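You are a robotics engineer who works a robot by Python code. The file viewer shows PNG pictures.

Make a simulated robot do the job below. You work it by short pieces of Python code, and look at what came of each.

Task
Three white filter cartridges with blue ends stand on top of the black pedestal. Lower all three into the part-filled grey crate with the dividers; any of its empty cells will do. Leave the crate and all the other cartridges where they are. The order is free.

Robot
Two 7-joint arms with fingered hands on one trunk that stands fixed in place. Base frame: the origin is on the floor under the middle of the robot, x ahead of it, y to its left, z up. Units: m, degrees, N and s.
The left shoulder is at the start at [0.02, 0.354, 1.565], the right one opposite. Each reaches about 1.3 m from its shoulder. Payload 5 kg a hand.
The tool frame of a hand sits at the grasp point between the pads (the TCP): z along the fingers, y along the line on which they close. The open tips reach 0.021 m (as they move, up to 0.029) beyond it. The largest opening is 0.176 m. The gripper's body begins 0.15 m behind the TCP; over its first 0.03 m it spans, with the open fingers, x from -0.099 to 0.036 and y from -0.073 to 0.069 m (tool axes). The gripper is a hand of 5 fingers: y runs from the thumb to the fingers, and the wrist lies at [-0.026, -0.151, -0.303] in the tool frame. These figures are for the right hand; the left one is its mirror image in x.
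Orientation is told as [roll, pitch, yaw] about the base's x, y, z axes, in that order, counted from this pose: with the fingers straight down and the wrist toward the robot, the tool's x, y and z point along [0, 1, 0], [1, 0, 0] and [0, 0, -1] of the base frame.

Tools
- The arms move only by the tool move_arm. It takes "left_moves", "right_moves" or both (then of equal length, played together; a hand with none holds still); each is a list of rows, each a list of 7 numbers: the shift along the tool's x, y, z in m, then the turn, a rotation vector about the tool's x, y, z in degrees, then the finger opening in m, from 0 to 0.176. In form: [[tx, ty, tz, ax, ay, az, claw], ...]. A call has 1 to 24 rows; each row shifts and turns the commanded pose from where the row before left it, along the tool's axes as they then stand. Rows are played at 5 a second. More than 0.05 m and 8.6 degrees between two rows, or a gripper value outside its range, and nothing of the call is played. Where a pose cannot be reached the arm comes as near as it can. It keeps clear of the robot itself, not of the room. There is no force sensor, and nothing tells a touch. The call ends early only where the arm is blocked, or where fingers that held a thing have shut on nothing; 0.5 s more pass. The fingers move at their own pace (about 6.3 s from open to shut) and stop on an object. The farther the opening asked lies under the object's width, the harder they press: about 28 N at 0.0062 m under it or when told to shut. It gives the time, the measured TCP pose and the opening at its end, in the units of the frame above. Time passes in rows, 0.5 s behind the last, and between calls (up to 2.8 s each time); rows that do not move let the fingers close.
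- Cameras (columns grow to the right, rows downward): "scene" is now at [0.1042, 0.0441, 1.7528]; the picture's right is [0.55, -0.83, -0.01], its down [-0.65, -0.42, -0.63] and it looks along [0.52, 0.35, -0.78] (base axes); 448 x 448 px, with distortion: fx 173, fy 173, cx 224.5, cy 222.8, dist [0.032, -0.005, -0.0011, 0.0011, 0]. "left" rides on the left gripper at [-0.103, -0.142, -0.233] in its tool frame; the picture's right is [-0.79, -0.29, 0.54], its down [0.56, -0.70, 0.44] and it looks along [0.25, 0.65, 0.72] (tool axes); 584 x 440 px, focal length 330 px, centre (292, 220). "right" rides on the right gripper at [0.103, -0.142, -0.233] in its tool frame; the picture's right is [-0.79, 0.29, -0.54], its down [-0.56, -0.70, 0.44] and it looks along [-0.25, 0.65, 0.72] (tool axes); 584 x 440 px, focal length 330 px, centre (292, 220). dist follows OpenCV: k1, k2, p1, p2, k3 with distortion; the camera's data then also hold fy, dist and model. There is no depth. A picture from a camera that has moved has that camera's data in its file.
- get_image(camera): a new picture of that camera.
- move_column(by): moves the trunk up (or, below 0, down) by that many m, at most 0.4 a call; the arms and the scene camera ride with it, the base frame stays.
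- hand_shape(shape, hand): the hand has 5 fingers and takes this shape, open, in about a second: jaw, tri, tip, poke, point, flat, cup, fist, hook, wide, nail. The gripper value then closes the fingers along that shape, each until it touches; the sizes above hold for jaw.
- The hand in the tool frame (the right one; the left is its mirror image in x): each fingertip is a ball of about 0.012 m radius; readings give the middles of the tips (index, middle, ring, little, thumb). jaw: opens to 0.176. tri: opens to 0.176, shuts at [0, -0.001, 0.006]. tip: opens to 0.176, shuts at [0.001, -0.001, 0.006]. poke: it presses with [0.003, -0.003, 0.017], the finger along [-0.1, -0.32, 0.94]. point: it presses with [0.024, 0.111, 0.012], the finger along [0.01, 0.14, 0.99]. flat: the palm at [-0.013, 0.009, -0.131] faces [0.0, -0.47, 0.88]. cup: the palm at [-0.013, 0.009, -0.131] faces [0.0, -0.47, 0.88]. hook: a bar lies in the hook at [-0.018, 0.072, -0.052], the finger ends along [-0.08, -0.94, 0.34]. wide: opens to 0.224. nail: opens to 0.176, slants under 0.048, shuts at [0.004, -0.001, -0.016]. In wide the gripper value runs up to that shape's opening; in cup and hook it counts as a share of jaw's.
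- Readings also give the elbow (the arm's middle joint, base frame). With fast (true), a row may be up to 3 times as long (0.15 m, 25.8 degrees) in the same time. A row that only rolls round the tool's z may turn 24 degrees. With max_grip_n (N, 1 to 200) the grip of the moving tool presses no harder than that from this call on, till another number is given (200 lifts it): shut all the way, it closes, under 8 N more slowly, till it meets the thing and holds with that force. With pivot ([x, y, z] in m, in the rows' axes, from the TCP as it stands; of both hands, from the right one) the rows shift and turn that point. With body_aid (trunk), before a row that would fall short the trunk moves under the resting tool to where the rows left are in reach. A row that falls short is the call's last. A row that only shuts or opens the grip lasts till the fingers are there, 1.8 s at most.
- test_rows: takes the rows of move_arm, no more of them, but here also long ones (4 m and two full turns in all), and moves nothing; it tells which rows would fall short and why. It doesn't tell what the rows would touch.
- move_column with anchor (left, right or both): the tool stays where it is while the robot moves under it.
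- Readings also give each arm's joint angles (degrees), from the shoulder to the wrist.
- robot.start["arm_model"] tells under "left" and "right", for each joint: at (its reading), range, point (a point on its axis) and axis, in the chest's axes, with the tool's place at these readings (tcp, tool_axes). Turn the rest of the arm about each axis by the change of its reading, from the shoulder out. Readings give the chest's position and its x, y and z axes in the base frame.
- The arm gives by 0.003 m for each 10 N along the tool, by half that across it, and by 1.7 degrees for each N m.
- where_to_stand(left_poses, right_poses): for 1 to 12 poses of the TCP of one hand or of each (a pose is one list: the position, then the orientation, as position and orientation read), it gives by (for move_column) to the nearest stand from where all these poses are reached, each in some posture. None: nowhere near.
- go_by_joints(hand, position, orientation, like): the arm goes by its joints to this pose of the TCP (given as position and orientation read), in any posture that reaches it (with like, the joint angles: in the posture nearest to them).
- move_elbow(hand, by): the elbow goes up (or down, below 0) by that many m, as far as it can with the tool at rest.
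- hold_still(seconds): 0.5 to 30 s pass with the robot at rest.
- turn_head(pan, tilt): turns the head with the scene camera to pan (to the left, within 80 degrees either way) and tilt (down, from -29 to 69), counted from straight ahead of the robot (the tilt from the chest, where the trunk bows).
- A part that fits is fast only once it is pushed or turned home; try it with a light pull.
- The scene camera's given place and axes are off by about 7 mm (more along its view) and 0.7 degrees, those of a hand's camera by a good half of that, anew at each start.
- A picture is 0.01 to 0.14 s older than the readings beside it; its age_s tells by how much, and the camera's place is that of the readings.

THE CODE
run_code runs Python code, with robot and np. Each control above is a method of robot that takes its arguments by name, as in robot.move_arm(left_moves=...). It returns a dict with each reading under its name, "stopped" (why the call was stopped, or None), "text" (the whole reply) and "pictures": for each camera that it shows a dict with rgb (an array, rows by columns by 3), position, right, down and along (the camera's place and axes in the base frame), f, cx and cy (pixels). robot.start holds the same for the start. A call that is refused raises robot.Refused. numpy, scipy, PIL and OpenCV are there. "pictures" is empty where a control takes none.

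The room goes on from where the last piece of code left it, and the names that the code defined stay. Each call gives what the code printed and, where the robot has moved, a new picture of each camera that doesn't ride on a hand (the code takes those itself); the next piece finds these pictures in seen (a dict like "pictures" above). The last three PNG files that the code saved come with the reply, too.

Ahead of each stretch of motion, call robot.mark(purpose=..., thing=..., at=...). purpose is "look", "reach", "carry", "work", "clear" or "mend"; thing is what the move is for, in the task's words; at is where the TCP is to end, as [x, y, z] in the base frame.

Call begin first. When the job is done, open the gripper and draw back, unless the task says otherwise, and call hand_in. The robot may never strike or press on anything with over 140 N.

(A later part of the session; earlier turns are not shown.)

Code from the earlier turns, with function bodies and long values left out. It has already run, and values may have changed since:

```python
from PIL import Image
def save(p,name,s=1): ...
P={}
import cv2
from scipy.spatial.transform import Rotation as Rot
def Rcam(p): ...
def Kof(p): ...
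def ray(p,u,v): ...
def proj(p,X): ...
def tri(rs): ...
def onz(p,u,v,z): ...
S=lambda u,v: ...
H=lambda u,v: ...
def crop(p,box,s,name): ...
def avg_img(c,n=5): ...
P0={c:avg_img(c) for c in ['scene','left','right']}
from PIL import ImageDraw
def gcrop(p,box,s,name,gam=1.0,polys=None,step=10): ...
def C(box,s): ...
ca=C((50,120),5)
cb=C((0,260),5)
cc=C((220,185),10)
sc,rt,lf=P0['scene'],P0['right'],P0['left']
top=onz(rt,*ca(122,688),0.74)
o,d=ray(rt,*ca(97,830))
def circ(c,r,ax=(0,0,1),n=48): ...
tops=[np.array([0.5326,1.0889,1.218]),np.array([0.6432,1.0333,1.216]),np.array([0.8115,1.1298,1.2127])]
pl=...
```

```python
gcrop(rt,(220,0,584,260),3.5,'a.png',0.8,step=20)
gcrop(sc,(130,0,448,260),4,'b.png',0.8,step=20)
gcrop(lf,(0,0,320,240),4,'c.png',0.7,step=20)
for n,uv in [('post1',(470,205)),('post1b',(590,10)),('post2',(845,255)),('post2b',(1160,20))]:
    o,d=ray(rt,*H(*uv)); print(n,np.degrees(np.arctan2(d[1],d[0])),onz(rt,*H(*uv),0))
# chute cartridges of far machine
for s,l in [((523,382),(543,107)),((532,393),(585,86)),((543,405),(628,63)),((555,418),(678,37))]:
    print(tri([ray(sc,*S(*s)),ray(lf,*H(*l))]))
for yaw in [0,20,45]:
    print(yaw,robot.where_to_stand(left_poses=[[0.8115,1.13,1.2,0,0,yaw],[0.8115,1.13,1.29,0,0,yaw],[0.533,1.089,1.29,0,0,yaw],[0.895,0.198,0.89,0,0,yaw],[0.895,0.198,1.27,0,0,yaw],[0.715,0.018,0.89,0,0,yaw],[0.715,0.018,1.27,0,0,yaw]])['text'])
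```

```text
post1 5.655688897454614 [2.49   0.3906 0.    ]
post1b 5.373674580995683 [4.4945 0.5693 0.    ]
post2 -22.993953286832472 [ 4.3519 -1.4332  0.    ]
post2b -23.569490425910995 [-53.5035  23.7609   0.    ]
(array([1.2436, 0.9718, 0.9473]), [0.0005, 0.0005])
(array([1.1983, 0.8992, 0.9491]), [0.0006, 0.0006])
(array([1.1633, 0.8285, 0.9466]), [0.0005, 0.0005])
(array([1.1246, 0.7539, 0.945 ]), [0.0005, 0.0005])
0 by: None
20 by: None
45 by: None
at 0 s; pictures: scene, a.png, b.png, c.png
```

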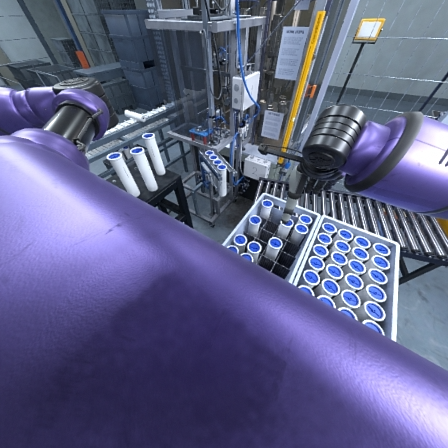

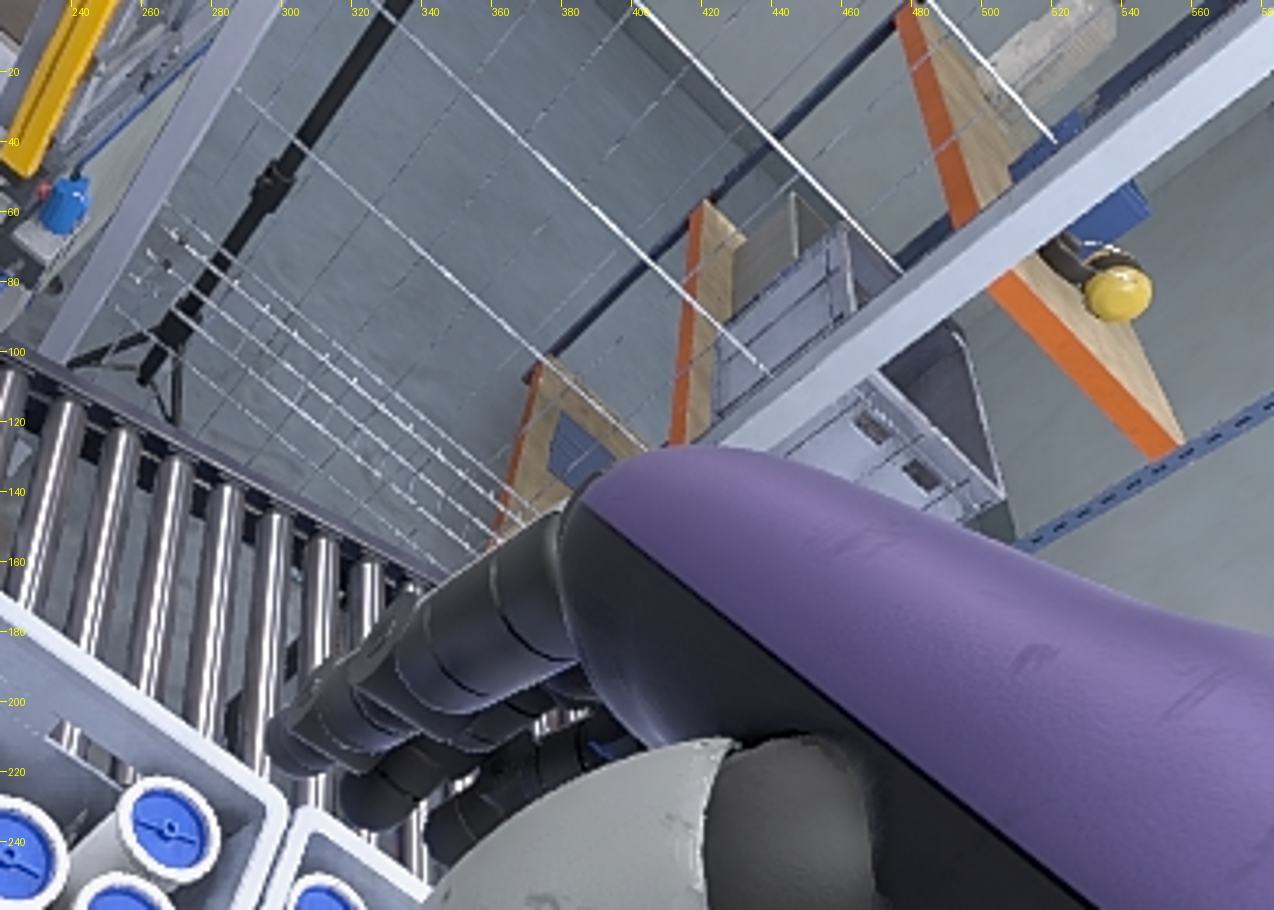

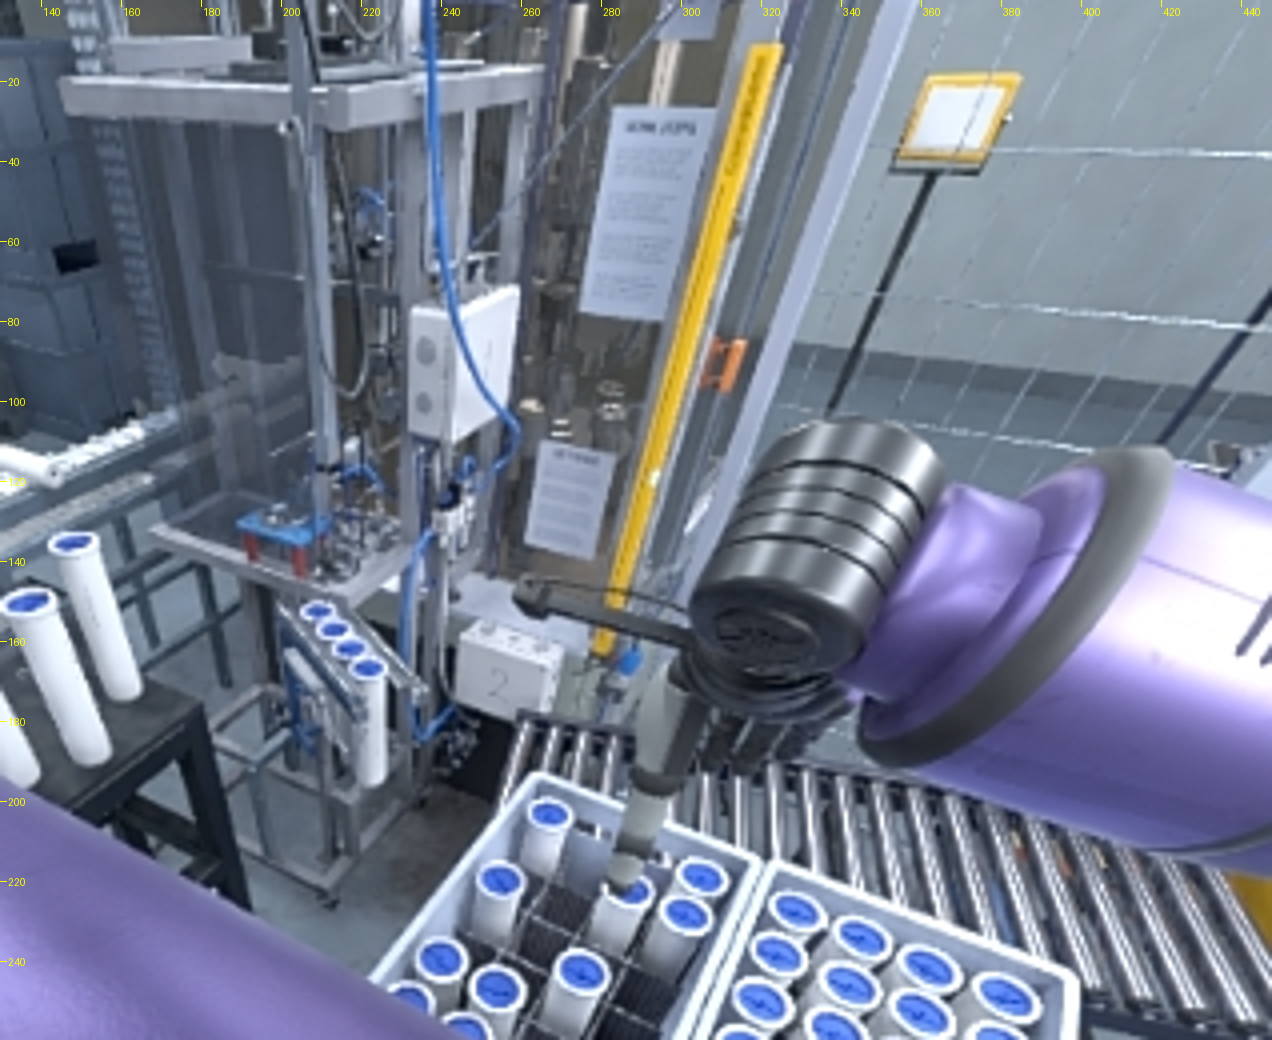

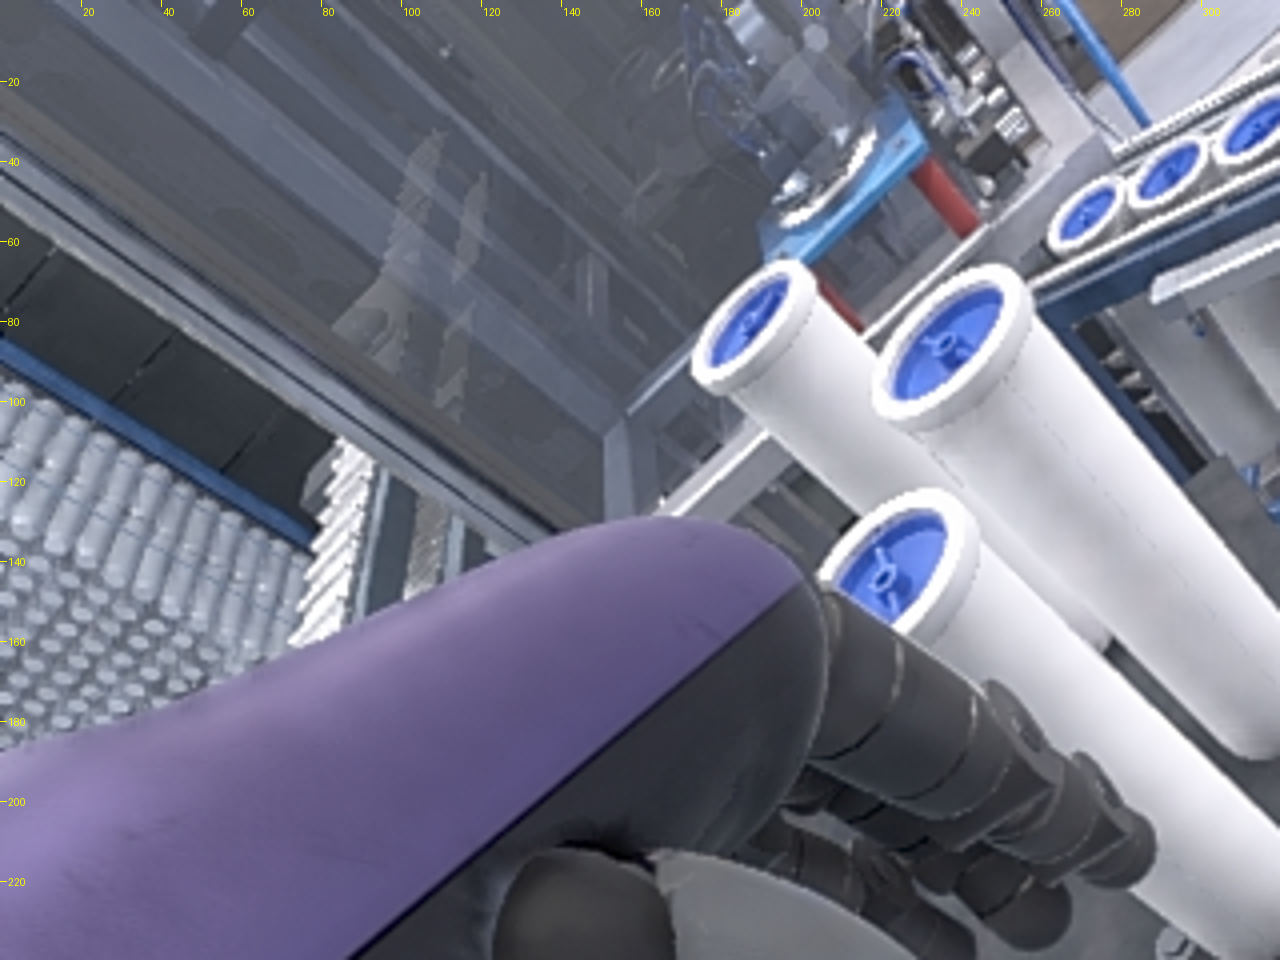

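```python
AM=robot.start['arm_model']
st=dict(robot.start)
def fk(q,hand='left',state=None,full=False):
    s=state or st; m=AM[hand]
    R=np.eye(3);t=np.zeros(3);pts=[]
    for i in range(7):
        p=np.array(m['point'][i]);a=np.array(m['axis'][i]);a=a/np.linalg.norm(a)
        pts.append(R@p+t)
        Ri=Rot.from_rotvec(a*np.radians(q[i]-m['at'][i])).as_matrix()
        t=R@(p-Ri@p)+t; R=R@Ri
    Cc=np.array(s['chest axes']).T; c=np.array(s['chest position'])
    pos=Cc@(R@np.array(m['tcp'])+t)+c; Ro=Cc@R@np.array(m['tool_axes']).T
    if full: return pos,Ro,[Cc@p+c for p in pts]
    return pos,Ro
R0=np.array([[0,1,0],[1,0,0],[0,0,-1.]]).T
def Rof(o): return Rot.from_euler('xyz',o,degrees=True).as_matrix()@R0
def oof(R): return Rot.from_matrix(R@R0.T).as_euler('xyz',degrees=True)
print(fk(st['left_joint angles'],full=True))
m=AM['left'];pp=np.array(m['point']);print(np.linalg.norm(pp[3]-pp[1]),np.linalg.norm(pp[5]-pp[3]))
for p in [[0.8115,1.13,1.2],[0.8115,1.13,1.29],[0.643,1.033,1.2],[0.533,1.089,1.2],[0.895,0.198,0.89],[0.895,0.198,1.27],[0.805,0.198,0.89],[0.715,0.198,0.89],[0.715,0.018,0.89],[0.805,0.109,0.89]]:
    print(p,[(yaw,robot.where_to_stand(left_poses=[p+[0,0,yaw]])['by']) for yaw in [-90,-45,0,20,45,70]])
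```

```text
(array([0.2377, 1.0518, 1.2242]), array([[-0.0007,  0.9999,  0.0143],
       [ 1.    ,  0.0007,  0.0013],
       [ 0.0013,  0.0143, -0.9999]]), [array([0.0205, 0.2669, 1.5643]), array([0.0205, 0.3527, 1.5643]), array([0.1316, 0.4531, 1.5648]), array([0.3663, 0.7145, 1.5628]), array([0.2939, 0.8476, 1.5507]), array([0.0826, 1.0775, 1.5247]), array([0.1163, 1.0776, 1.4812])])
0.5004960739106751 0.4623179641761718
[0.8115, 1.13, 1.2] [(-90, None), (-45, None), (0, None), (20, None), (45, None), (70, None)]
[0.8115, 1.13, 1.29] [(-90, None), (-45, None), (0, None), (20, None), (45, None), (70, None)]
[0.643, 1.033, 1.2] [(-90, None), (-45, None), (0, 0.0), (20, 0.0), (45, 0.0), (70, 0.0)]
[0.533, 1.089, 1.2] [(-90, None), (-45, None), (0, 0.0), (20, 0.0), (45, 0.0), (70, 0.0)]
[0.895, 0.198, 0.89] [(-90, -0.5), (-45, -0.3), (0, -0.2), (20, -0.2), (45, -0.3), (70, -0.5)]
[0.895, 0.198, 1.27] [(-90, 0.0), (-45, 0.0), (0, 0.0), (20, 0.0), (45, 0.0), (70, 0.0)]
[0.805, 0.198, 0.89] [(-90, -0.5), (-45, -0.1), (0, 0.0), (20, 0.0), (45, -0.1), (70, -0.3)]
[0.715, 0.198, 0.89] [(-90, -0.1), (-45, 0.0), (0, 0.0), (20, 0.0), (45, 0.0), (70, 0.0)]
[0.715, 0.018, 0.89] [(-90, -0.3), (-45, 0.0), (0, 0.0), (20, 0.0), (45, -0.1), (70, -0.4)]
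[0.805, 0.109, 0.89] [(-90, -0.5), (-45, -0.1), (0, 0.0), (20, -0.1), (45, -0.4), (70, -0.4)]
at 0 s; pictures: scene
```

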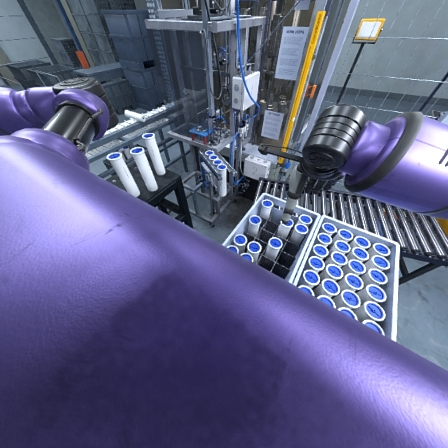

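```python
for th in [4,6,8,10,14]:
    print(th,[(yaw,robot.where_to_stand(left_poses=[[0.8115,1.13,z,0,-th,yaw] for z in (1.19,1.29)])['by']) for yaw in [30,45,55,65]])
def upd(r):
    global st
    st={**st,**{k:v for k,v in r.items() if k not in('pictures',)}}
    print(r['text']); return r
robot.mark(purpose='reach',thing='nearest white filter cartridge on the pedestal',at=[0.533,1.089,1.195])
r=upd(robot.hand_shape(shape='tri',hand='left'))
p=robot.get_image(camera='left')['pictures']['left']; save(p,'a.png',2)
```

```text
4 [(30, None), (45, None), (55, None), (65, None)]
6 [(30, None), (45, None), (55, None), (65, None)]
8 [(30, None), (45, None), (55, None), (65, None)]
10 [(30, None), (45, 0.0), (55, 0.0), (65, None)]
14 [(30, 0.0), (45, 0.0), (55, 0.0), (65, 0.0)]
time_s: 0.9
left_position: [0.254, 1.0526, 1.222]
left_orientation: [0.2, 0.2, 0.1]
left_gripper_width: 0.1741
left_shape: tri
left_fingertips: [[-0.0155, 0.0988, 0.0059], [0.0153, 0.1008, 0.0068], [0.044, -0.0131, -0.0931], [0.0646, -0.0169, -0.0972], [-0.0001, -0.1009, 0.0045]]
left_joint angles: [90.3, 41.9, 94.5, 90.8, 118.7, 110.2, 51.4]
left_elbow: [0.3684, 0.7159, 1.5623]
right_position: [0.6564, 0.0909, 1.2746]
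right_orientation: [0.1, 0.0, 0.0]
right_gripper_width: 0.1755
right_shape: jaw
right_fingertips: [[0.0099, 0.0995, 0.0061], [-0.0193, 0.1004, 0.006], [-0.0483, 0.101, -0.0004], [-0.075, 0.0976, -0.0317], [0.0005, -0.1005, 0.0037]]
right_joint angles: [81.6, 7.9, -79.4, 107.8, 46.0, -104.2, 89.7]
right_elbow: [0.5148, -0.3864, 1.4986]
trunk travel left (down, up): [-0.722, 0.079]
chest position: [0.0227, -0.0023, 1.5639]
chest axes: [[0.9999, 0.0, -0.0155], [0.0, 1.0, 0.0006], [0.0155, -0.0006, 0.9999]]
head pan, tilt: [33.4, 50.2]
at 1 s; pictures: scene, a.png
```

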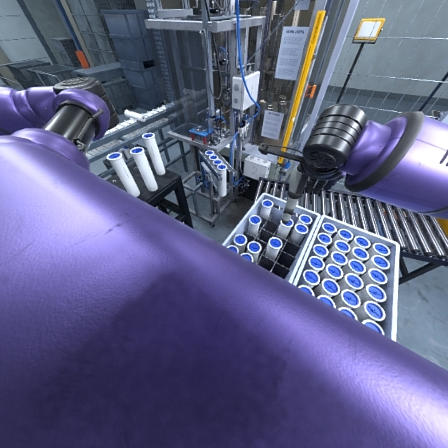

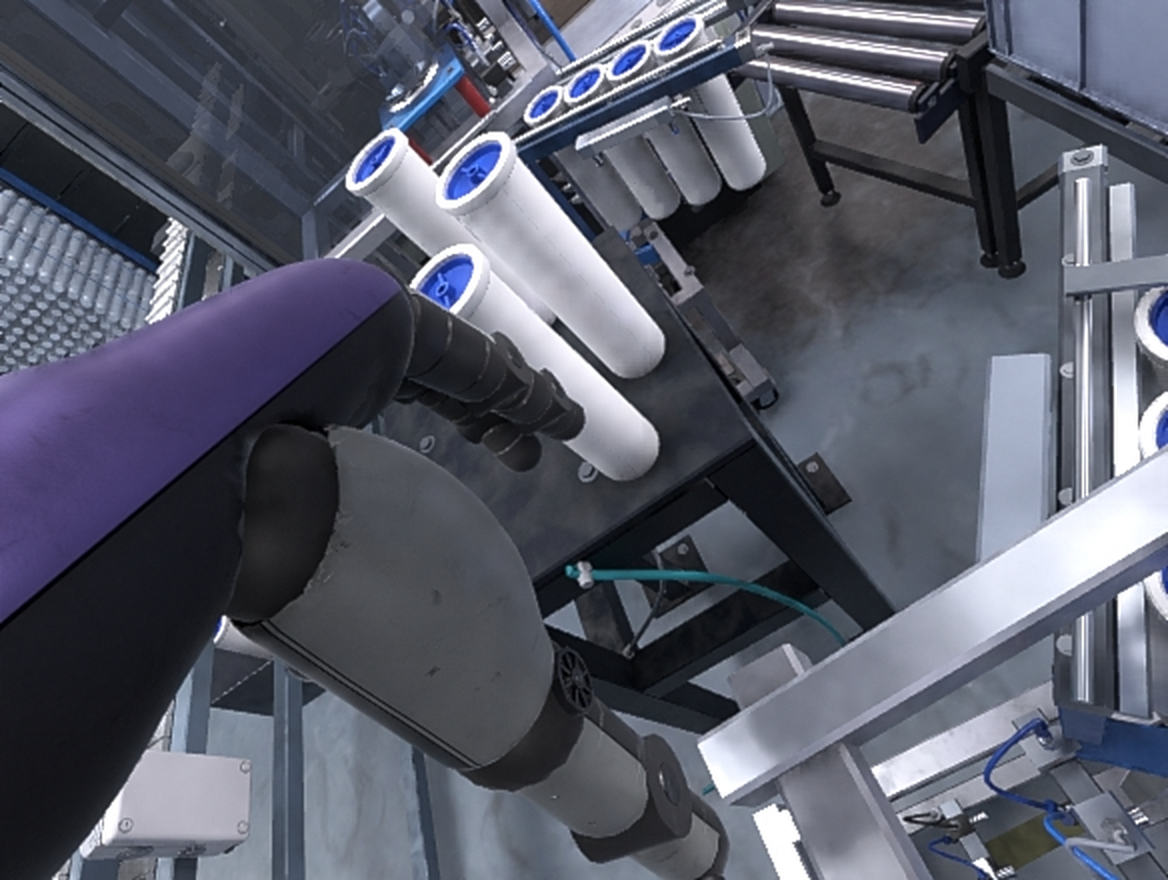

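```python
from scipy.spatial.transform import Slerp
CMD={'left':[np.array([0.2545,1.0523,1.2212]),Rof([0.1,0.1,0.05]),0.176],'right':[np.array([0.6561,0.092,1.2751]),Rof([0.1,0,0]),0.176]}
def fillet(pts,rad):
    pts=[np.array(p,float) for p in pts]; out=[pts[0]]
    rads=rad if hasattr(rad,'__len__') else [rad]*(len(pts)-2)
    for i in range(1,len(pts)-1):
        a,b,c=pts[i-1:i+2]; la,lc=np.linalg.norm(a-b),np.linalg.norm(c-b)
        ra=min(rads[i-1],la*(1 if i==1 else .5)); rc=min(rads[i-1],lc*(1 if i==len(pts)-2 else .5))
        A=b+(a-b)/la*ra; Cc=b+(c-b)/lc*rc
        for t in np.linspace(0,1,30): out.append((1-t)**2*A+2*t*(1-t)*b+t*t*Cc)
    out.append(pts[-1]); out=np.array(out)
    s=np.r_[0,np.cumsum(np.linalg.norm(np.diff(out,axis=0),axis=1)+1e-9)]
    return out,s
def prof(n,a=3,b=3):
    w=np.array([min(1,(i+.7)/(a+.7) if a else 1,(n-i-.3)/(b+.7) if b else 1) for i in range(n)]); return np.cumsum(w)/w.sum()
def path(hand,pts,R1=None,g=None,n=12,rad=0.06,rw=(0,1),a=3,b=3,start=None):
    p0,Rs,g0=start or CMD[hand]
    R1=Rs if R1 is None else R1; g=g0 if g is None else g
    out,s=fillet([p0]+list(pts),rad); sl=Slerp([0,1],Rot.from_matrix([Rs,R1])); res=[]
    for u in prof(n,a,b):
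        p=np.array([np.interp(u*s[-1],s,out[:,k]) for k in range(3)])
        w=float(np.clip((u-rw[0])/(rw[1]-rw[0]),0,1))
        res.append([p,sl(w).as_matrix(),g])
    return res
def rows(hand,poses):
    p,R,g=CMD[hand]; out=[]
    for q,Q,h in poses:
        out.append([float(x) for x in np.r_[R.T@(q-p),Rot.from_matrix(R.T@Q).as_rotvec(degrees=True),h]]); p,R=q,Q
    a=np.array(out); print(hand,len(out),'rows; max step',np.linalg.norm(a[:,:3],axis=1).max().round(4),np.linalg.norm(a[:,3:6],axis=1).max().round(2))
    return out
def test(left=None,right=None):
    kw={}
    if left: kw['left_moves']=rows('left',left)
    if right: kw['right_moves']=rows('right',right)
    print(robot.test_rows(**kw)['text'])
LOG=[]
def go(left=None,right=None,**kw):
    global st
    if left: kw['left_moves']=rows('left',left)
    if right: kw['right_moves']=rows('right',right)
    r=robot.move_arm(**kw)
    st={**st,**{k:v for k,v in r.items() if k!='pictures'}}
    if left: CMD['left']=list(left[-1])
    if right: CMD['right']=list(right[-1])
    print('stopped:',r['stopped'],'t',r['time_s'])
    if r['stopped']: print(r['text'])
    for h,m in (('left',left),('right',right)):
        if m: print(h,'cmd',CMD[h][0],oof(CMD[h][1]).round(1),'meas',st[h+'_position'],st[h+'_orientation'],'w',st[h+'_gripper_width'],'\n  q',st[h+'_joint angles'],'elbow',st[h+'_elbow'],'\n  tips',st[h+'_fingertips'])
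    print('chest',st['chest position'])
    LOG.append((list(CMD['left']),dict(st)))
    return r
L=path('left',[[0.36,1.06,1.285],[0.533,1.089,1.285]],Rof([0,0,45]),0.115,n=18,rad=0.1)
Rr=path('right',[[0.84,-0.08,1.275],[0.87,-0.31,1.275]],Rof([0,0,78]),n=18,rad=0.2)
test(L,Rr)
```

```text
left 18 rows; max step 0.0199 3.05
right 18 rows; max step 0.0317 5.29
every row is in reach
left fingertips at the last pose, as now bent (base frame): [[0.612, 1.149, 1.28], [0.591, 1.171, 1.279], [0.491, 1.112, 1.379], [0.474, 1.123, 1.384], [0.46, 1.018, 1.282]]
right fingertips at the last pose, as now bent (base frame): [[0.879, -0.209, 1.271], [0.908, -0.216, 1.27], [0.937, -0.221, 1.277], [0.963, -0.229, 1.309], [0.848, -0.408, 1.273]]
at 1 s; pictures: scene
```

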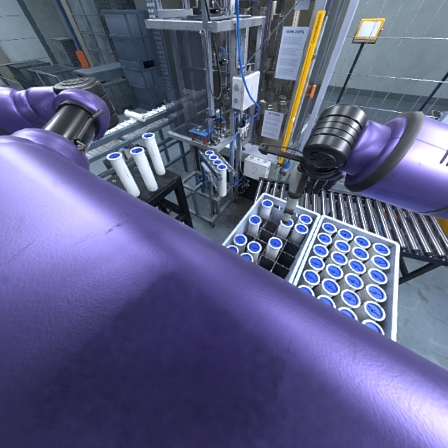

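```python
L=path('left',[[0.35,1.06,1.285],[0.533,1.089,1.28]],Rof([0,0,45]),0.115,n=16,rad=0.1)
Rr=path('right',[[0.84,-0.08,1.275],[0.87,-0.31,1.275]],Rof([0,0,78]),n=16,rad=0.2)
robot.mark(purpose='reach',thing='nearest white filter cartridge on the pedestal',at=[0.533,1.089,1.28])
r=go(L,Rr)
P1={c:avg_img(c) for c in ['scene','left','right']}
save(P1['left'],'a.png',2);save(P1['right'],'b.png',2);save(P1['scene'],'c.png',2.5)
```

```text
left 16 rows; max step 0.0231 3.52
right 16 rows; max step 0.0367 6.11
stopped: None t 4.6
left cmd [0.533 1.089 1.28 ] [ 0.  0. 45.] meas [0.5317, 1.0893, 1.2816] [0.1, 0.0, 44.9] w 0.1152 
  q [99.2, 19.0, 93.8, 87.6, 116.4, 68.0, 110.2] elbow [0.4761, 0.5489, 1.6326] 
  tips [[-0.0151, 0.0686, 0.0069], [0.0162, 0.0702, 0.0073], [0.0439, -0.011, -0.0965], [0.0631, -0.0136, -0.1079], [-0.0002, -0.0704, 0.005]]
right cmd [ 0.87  -0.31   1.275] [ 0.  0. 78.] meas [0.8716, -0.3115, 1.2756] [-0.1, -0.3, 77.9] w 0.1755 
  q [78.8, 39.0, -66.0, 70.0, 103.8, -77.5, -50.6] elbow [0.4228, -0.64, 1.5001] 
  tips [[0.0099, 0.0995, 0.0061], [-0.0193, 0.1004, 0.006], [-0.0483, 0.101, -0.0004], [-0.075, 0.0976, -0.0317], [0.0005, -0.1005, 0.0037]]
chest [0.0227, -0.0024, 1.5634]
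at 5 s; pictures: scene, a.png, b.png, c.png
```

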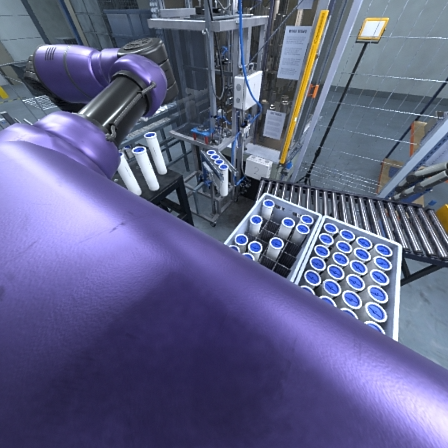

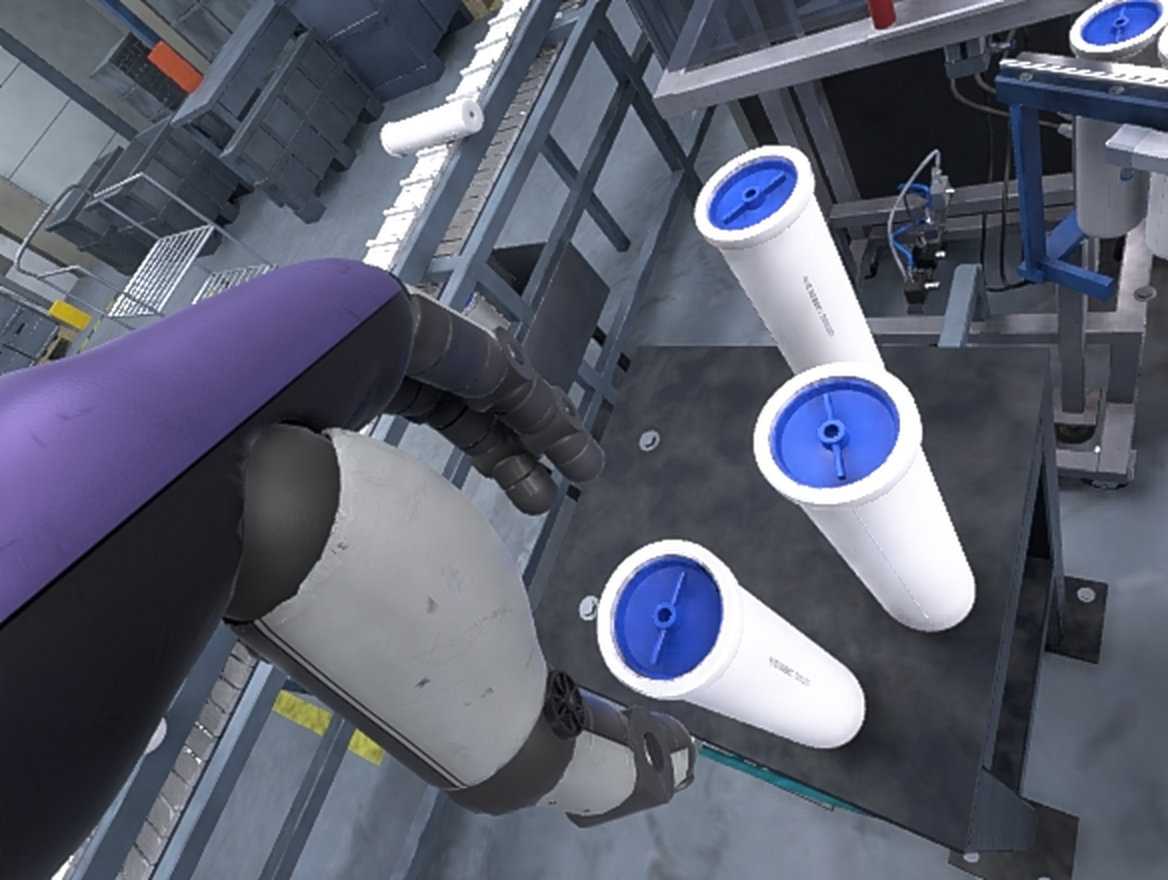

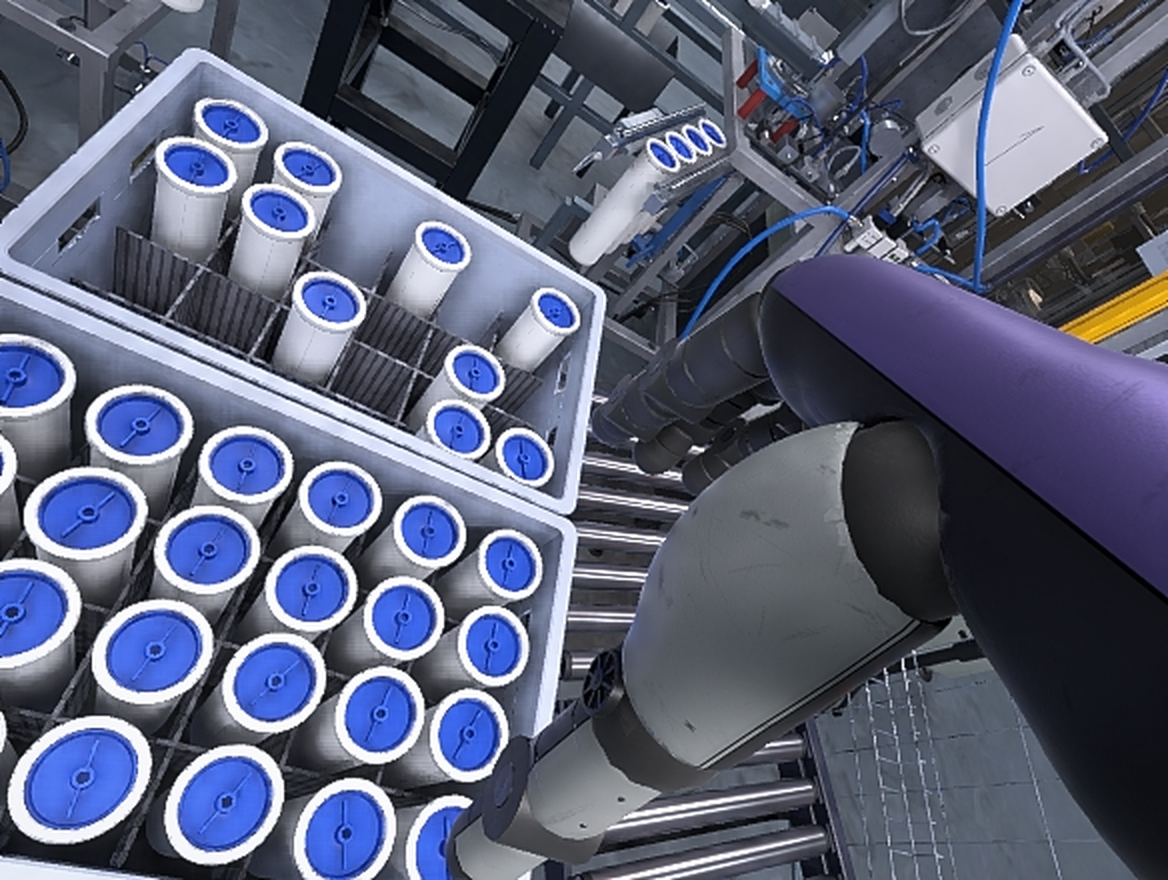

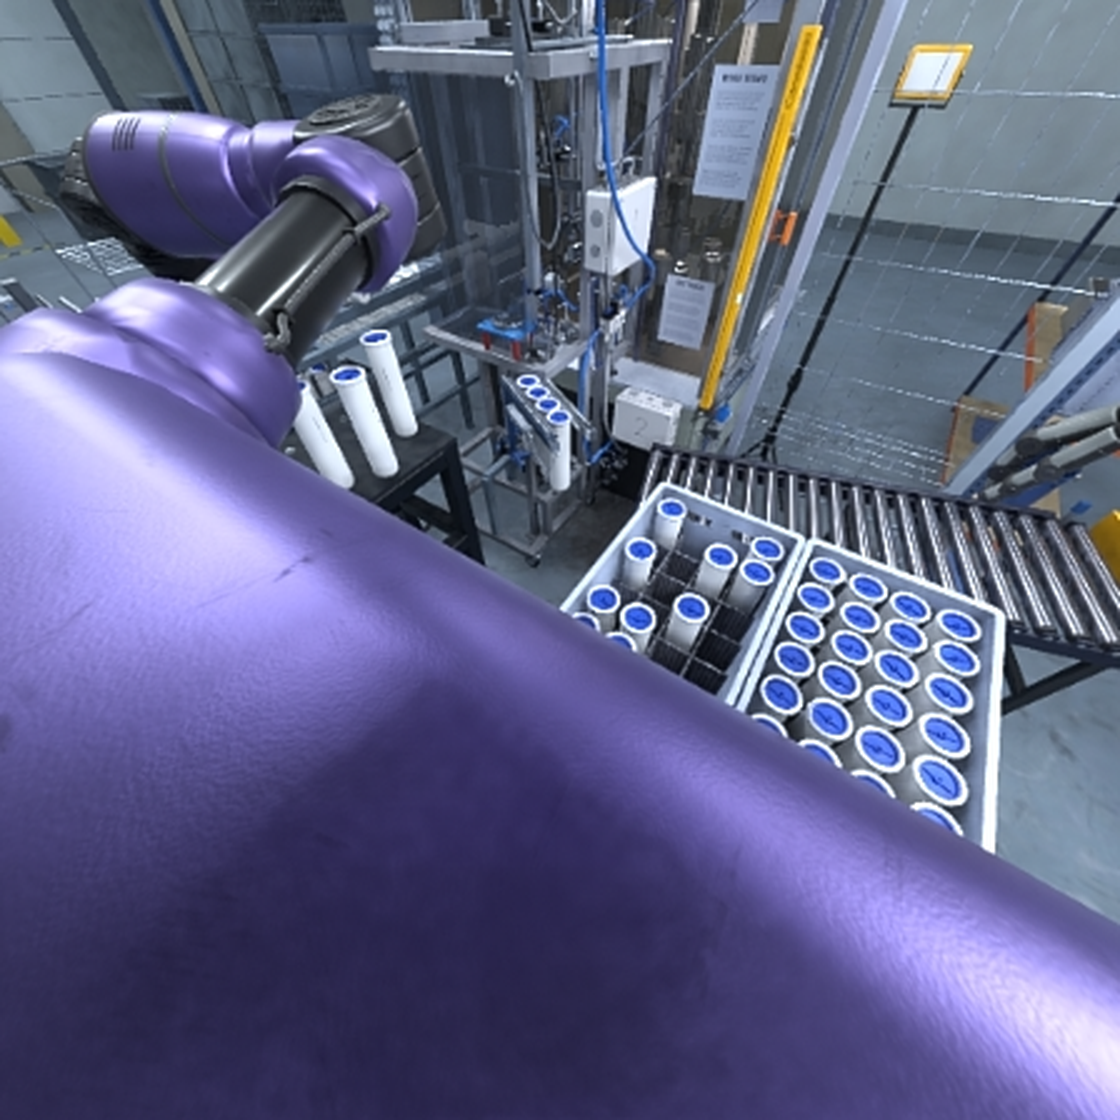

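```python
def tiles(items,name,half=12,s=12,cols=4,gam=0.8):
    n=len(items);W=(2*half+1)*s;im=Image.new('RGB',(W*min(cols,n),W*((n+cols-1)//cols)))
    for i,(lab,p,(u,v)) in enumerate(items):
        a=(255*(p['rgb']/255.)**gam).astype(np.uint8)
        M=np.array([[1/s,0,u-(W/2-.5)/s],[0,1/s,v-(W/2-.5)/s]])
        t=Image.fromarray(cv2.warpAffine(a,M,(W,W),flags=cv2.INTER_CUBIC|cv2.WARP_INVERSE_MAP));d=ImageDraw.Draw(t)
        c=W//2;d.line([(c-6,c),(c+6,c)],fill='red');d.line([(c,c-6),(c,c+6)],fill='red');d.text((3,3),f'{lab} {u:.1f},{v:.1f}',fill='red')
        im.paste(t,((i%cols)*W,(i//cols)*W))
    im.save(name)
PIC={'L0':P0['left'],'R0':P0['right'],'S0':P0['scene'],'L1':P1['left'],'R1':P1['right'],'S1':P1['scene']}
cl=C((150,40),4)
OBS={}
def ob(pic,**kw):
    for k,v in kw.items(): OBS[(pic,k)]=tuple(v)
ob('L0',c1=cl(284,418),c2=cl(346,185),c3=cl(152,163),b1=cl(575,787),ch=H(543,108),fb=H(812,468))
ob('L1',c1=H(665,615),c2=H(832,431),c3=H(752,193),b1=H(589,608),ch=H(1122,22),fb=H(1086,595))
tiles([(a+b,PIC[a],v) for (a,b),v in OBS.items()],'a.png')
ob('R0',A6=ca(618,258),A4=ca(356,543),C5=ca(863,620),D6=ca(1093,582),D5=ca(1031,729),C3=cb(896,298),A2=cb(212,278),B2=cb(497,425),B1=cb(265,735))
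ob('R1',A6=H(555,312),A4=H(443,245),C5=H(474,373),D6=H(524,458),D5=H(458,429),C3=H(331,301),A2=H(309,167),B2=H(280,211),B1=H(197,166))
tiles([(a+b,PIC[a],v) for (a,b),v in OBS.items() if a[0]=='R'],'b.png',half=10,s=10,cols=6)
gcrop(PIC['R1'],(50,80,310,260),5,'c.png',0.7)
```

```text
at 5 s; pictures: a.png, b.png, c.png
```

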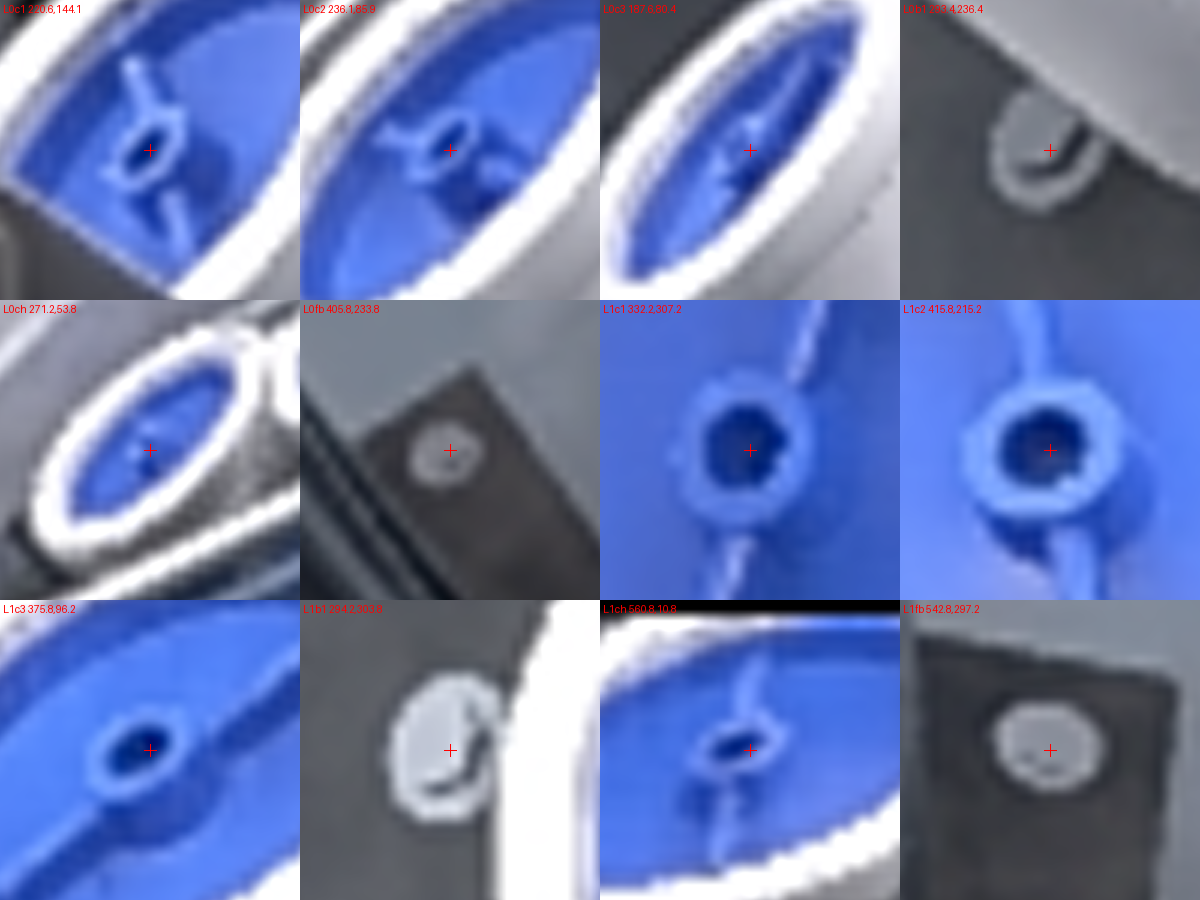

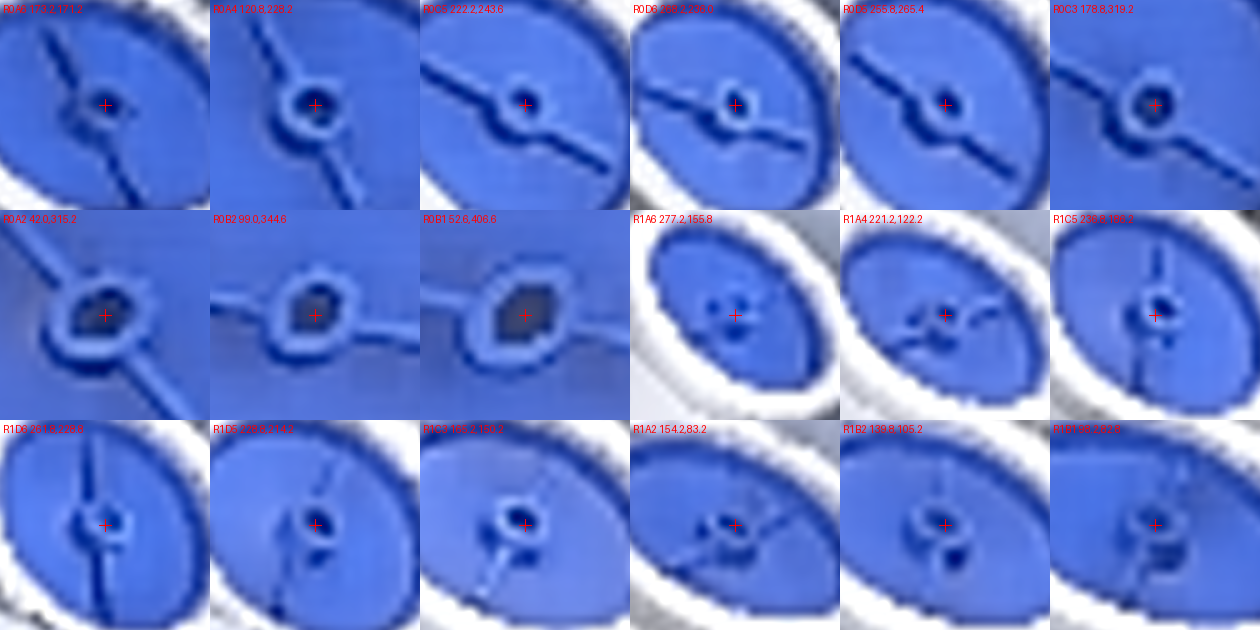

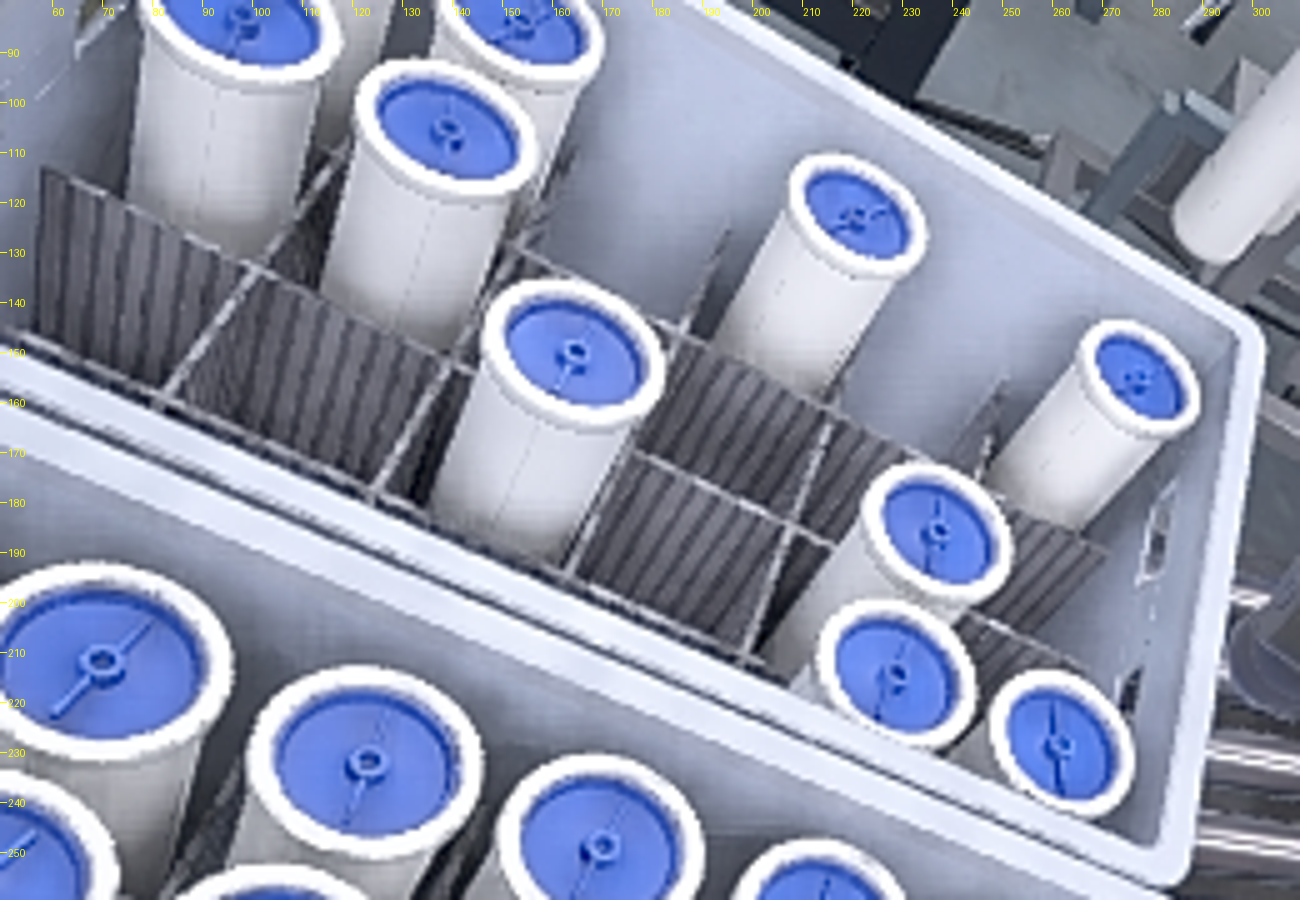

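```python
from scipy.optimize import least_squares
ob('L0',c1=(220.3,144.0),c2=(235.7,85.7),c3=(186.7,79.6),b1=(293.2,236.4),ch=(270.8,53.0),fb=(405.4,234.1))
ob('L1',c1=(331.8,306.9),c2=(415.2,215.0),c3=(374.8,96.3),b1=(293.9,303.6),ch=(559.7,10.5),fb=(542.6,296.8))
ob('R1',A6=(277.4,154.7),A4=(221.2,122.0),C5=(237.4,185.5),D6=(261.9,228.4),D5=(229.1,214.0),C3=(164.8,149.6),A2=(154.0,83.0),B2=(139.2,105.0),B1=(98.0,82.4))
cr=C((50,80),5)
ob('R1',xAB34=cr(682,332),xAB45=cr(832,412),xBC45=cr(785,523),xBC23=cr(452,362),xBC12=cr(256,269),xCD45=cr(746,653),xCD34=cr(572,570),xCD23=cr(378,487),xCD12=cr(165,397),kFL=cr(1235,337),kFR=cr(1155,847))
ob('R0',xAB34=ca(336,808),xAB45=ca(468,636),xAB56=ca(584,491),xBC45=ca(648,742),xBC34=cb(782,221),xBC23=cb(647,429),xBC12=cb(481,684),xCD45=ca(820,846),xCD23=cb(858,538),xCD12=cb(719,792),kFL=ca(590,103),kFR=ca(1230,549))
ob('S0',xAB45=cc(415,430),xAB34=cc(352,527),xCD45=cc(668,557),xCD23=cc(555,775),xBC23=cc(415,700),A6=cc(473,185),A4=cc(353,350),D6=cc(856,343),D5=cc(815,438),C3=cc(554,581),A2=cc(204,547),B2=cc(344,620))
cs=C((85,115),9)
ob('S0',c1=cs(264,371),c2=cs(467,320),c3=cs(569,187),ch=S(523,382))
GROUPS=[['c1','c2','c3'],['A6','A4','C5','D6','D5','C3','A2','B2','B1']]
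def corr(p,m,e=np.zeros(6)):
    R=Rcam(p); q=dict(p); q['position']=p['position']+R@(m[:3]+e[:3]); R=R@Rot.from_rotvec(m[3:]+e[3:]).as_matrix()
    q['right'],q['down'],q['along']=R.T; return q
def bundle(show=True):
    global X,MNT,CP
    names=sorted({k for _,k in OBS}); pics=sorted({a for a,_ in OBS})
    X0=[]
    for n in names:
        rs=[ray(PIC[a],*v) for (a,k),v in OBS.items() if k==n]
        X0.append(tri(rs)[0] if len(rs)>1 else rs[0][0]+rs[0][1]*(0.79-rs[0][0][2])/rs[0][1][2])
    x0=np.r_[np.ravel(X0),np.zeros(18+6*len(pics))]; N=3*len(names)
    groups=GROUPS+[[n for n in names if n[0]=='x']]
    def un(x): return dict(zip(names,x[:N].reshape(-1,3))),dict(zip('LRS',x[N:N+18].reshape(3,6))),dict(zip(pics,x[N+18:].reshape(-1,6)))
    def f(x):
        X,M,E=un(x); r=[]
        for a in pics:
            q=corr(PIC[a],M[a[0]],E[a]); ks=[k for (b,k) in OBS if b==a]
            r.append(((proj(q,[X[k] for k in ks])-[OBS[a,k] for k in ks])/0.4).ravel())
            r.append(E[a]/(np.r_[[.001]*3,[np.radians(.12)]*3]))
        for c in 'LRS': r.append(M[c]/(np.r_[[.0025]*2,.004,[np.radians(.25)]*3]*(1.8 if c=='S' else 1)))
        for g in groups:
            z=np.array([X[k][2] for k in g]); r.append((z-z.mean())/.0005)
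        return np.concatenate(r)
    s=least_squares(f,x0,loss='soft_l1',f_scale=2); X,MNT,E=un(s.x)
    sd=np.sqrt(np.diag(np.linalg.inv(s.jac.T@s.jac)))
    CP={a:corr(PIC[a],MNT[a[0]],E[a]) for a in pics}
    for i,n in enumerate(names):
        if show is True or n in show: print(n,X[n],sd[3*i:3*i+3],{a:round(float(np.linalg.norm(proj(CP[a],X[n])[0]-v)),1) for (a,k),v in OBS.items() if k==n})
    for c in 'LRS': print(c,MNT[c][:3],np.degrees(MNT[c][3:]))
    print('cost',s.cost)
bundle()
def cyl(t,ax=(0,0,1),L=0.283):
    ax=np.array(ax,float);ax/=np.linalg.norm(ax)
    return [(circ(t,.037,ax),'red'),(circ(t-ax*.014,.037,ax),'orange'),(circ(t-ax*(L-.008),.032,ax),'lime'),(np.array([t,t-ax*L]),'cyan')]
gcrop(CP['L1'],(280,60,510,390),4,'a.png',1.5,sum([cyl(X[k]) for k in ['c1','c2','c3']],[]))
```

```text
A2 [0.6307 0.2907 0.8907] [0.0021 0.0024 0.0042] {'R0': 0.1, 'R1': 0.3, 'S0': 0.2}
A4 [0.8152 0.2876 0.8905] [0.002  0.0023 0.0042] {'R0': 0.0, 'R1': 0.1, 'S0': 0.2}
A6 [0.9955 0.2837 0.8905] [0.0024 0.0023 0.0042] {'R0': 0.1, 'R1': 0.1, 'S0': 0.2}
B1 [0.5374 0.2012 0.8904] [0.0023 0.0023 0.0042] {'R0': 0.1, 'R1': 0.1}
B2 [0.6293 0.1984 0.8905] [0.0021 0.0021 0.0042] {'R0': 0.1, 'R1': 0.0, 'S0': 0.4}
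C3 [0.7212 0.1096 0.8905] [0.0019 0.0019 0.0042] {'R0': 0.1, 'R1': 0.1, 'S0': 0.1}
C5 [0.9058 0.109  0.8905] [0.0019 0.0019 0.0042] {'R0': 0.1, 'R1': 0.1}
D5 [0.9053 0.0188 0.8904] [0.0019 0.0018 0.0042] {'R0': 0.2, 'R1': 0.1, 'S0': 0.2}
D6 [0.9939 0.0205 0.8903] [0.0021 0.0019 0.0042] {'R0': 0.3, 'R1': 0.3, 'S0': 0.2}
b1 [0.5373 1.2338 1.0723] [0.0027 0.0027 0.0042] {'L0': 77.3, 'L1': 1.3}
c1 [0.5358 1.0884 1.2132] [0.0023 0.0024 0.0032] {'L0': 0.3, 'L1': 0.2, 'S0': 0.1}
c2 [0.6465 1.0315 1.213 ] [0.0026 0.0026 0.0033] {'L0': 0.5, 'L1': 0.3, 'S0': 0.2}
c3 [0.8138 1.1251 1.2133] [0.0033 0.0032 0.0033] {'L0': 0.3, 'L1': 0.2, 'S0': 0.1}
ch [1.2417 0.9654 0.9467] [0.0078 0.0045 0.0055] {'L0': 0.2, 'L1': 0.1, 'S0': 0.1}
fb [0.9244 0.9519 0.0143] [0.0086 0.0055 0.0162] {'L0': 0.2, 'L1': 0.1}
kFL [1.0428 0.3325 0.9119] [0.0028 0.0026 0.0046] {'R1': 0.2, 'R0': 0.1}
kFR [ 1.0408 -0.0298  0.914 ] [0.0022 0.002  0.0044] {'R1': 0.0, 'R0': 0.0}
xAB34 [0.7618 0.2421 0.7908] [0.002  0.0023 0.0047] {'R1': 0.3, 'R0': 0.2, 'S0': 0.4}
xAB45 [0.8536 0.2419 0.7907] [0.0021 0.0023 0.0047] {'R1': 0.4, 'R0': 0.2, 'S0': 0.5}
xAB56 [0.9459 0.2405 0.7908] [0.0025 0.0024 0.0047] {'R0': 0.0}
xBC12 [0.5763 0.1535 0.7907] [0.0023 0.0022 0.0046] {'R1': 0.2, 'R0': 0.1}
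xBC23 [0.6689 0.1531 0.7907] [0.0021 0.0021 0.0046] {'R1': 0.4, 'R0': 0.2, 'S0': 0.4}
xBC34 [0.7598 0.1526 0.7908] [0.0021 0.0021 0.0047] {'R0': 0.0}
xBC45 [0.8521 0.1519 0.7908] [0.0021 0.0021 0.0046] {'R1': 0.8, 'R0': 0.6}
xCD12 [0.5761 0.0635 0.7908] [0.0023 0.0021 0.0046] {'R1': 0.0, 'R0': 0.0}
xCD23 [0.668 0.063 0.791] [0.0021 0.002  0.0046] {'R1': 0.8, 'R0': 0.4, 'S0': 0.4}
xCD34 [0.7613 0.0662 0.7908] [0.002  0.0022 0.0047] {'R1': 0.0}
xCD45 [0.8529 0.0611 0.7909] [0.002  0.002  0.0046] {'R1': 0.4, 'R0': 0.3, 'S0': 0.3}
L [ 0.0003 -0.0011  0.0014] [-0.0103  0.2122  0.1206]
R [ 0.     -0.0009 -0.0021] [ 0.2367 -0.0093  0.0218]
S [-0.0005  0.0004  0.0109] [0.0381 0.1226 0.01  ]
cost 406.05424172944015
at 5 s; pictures: a.png
```

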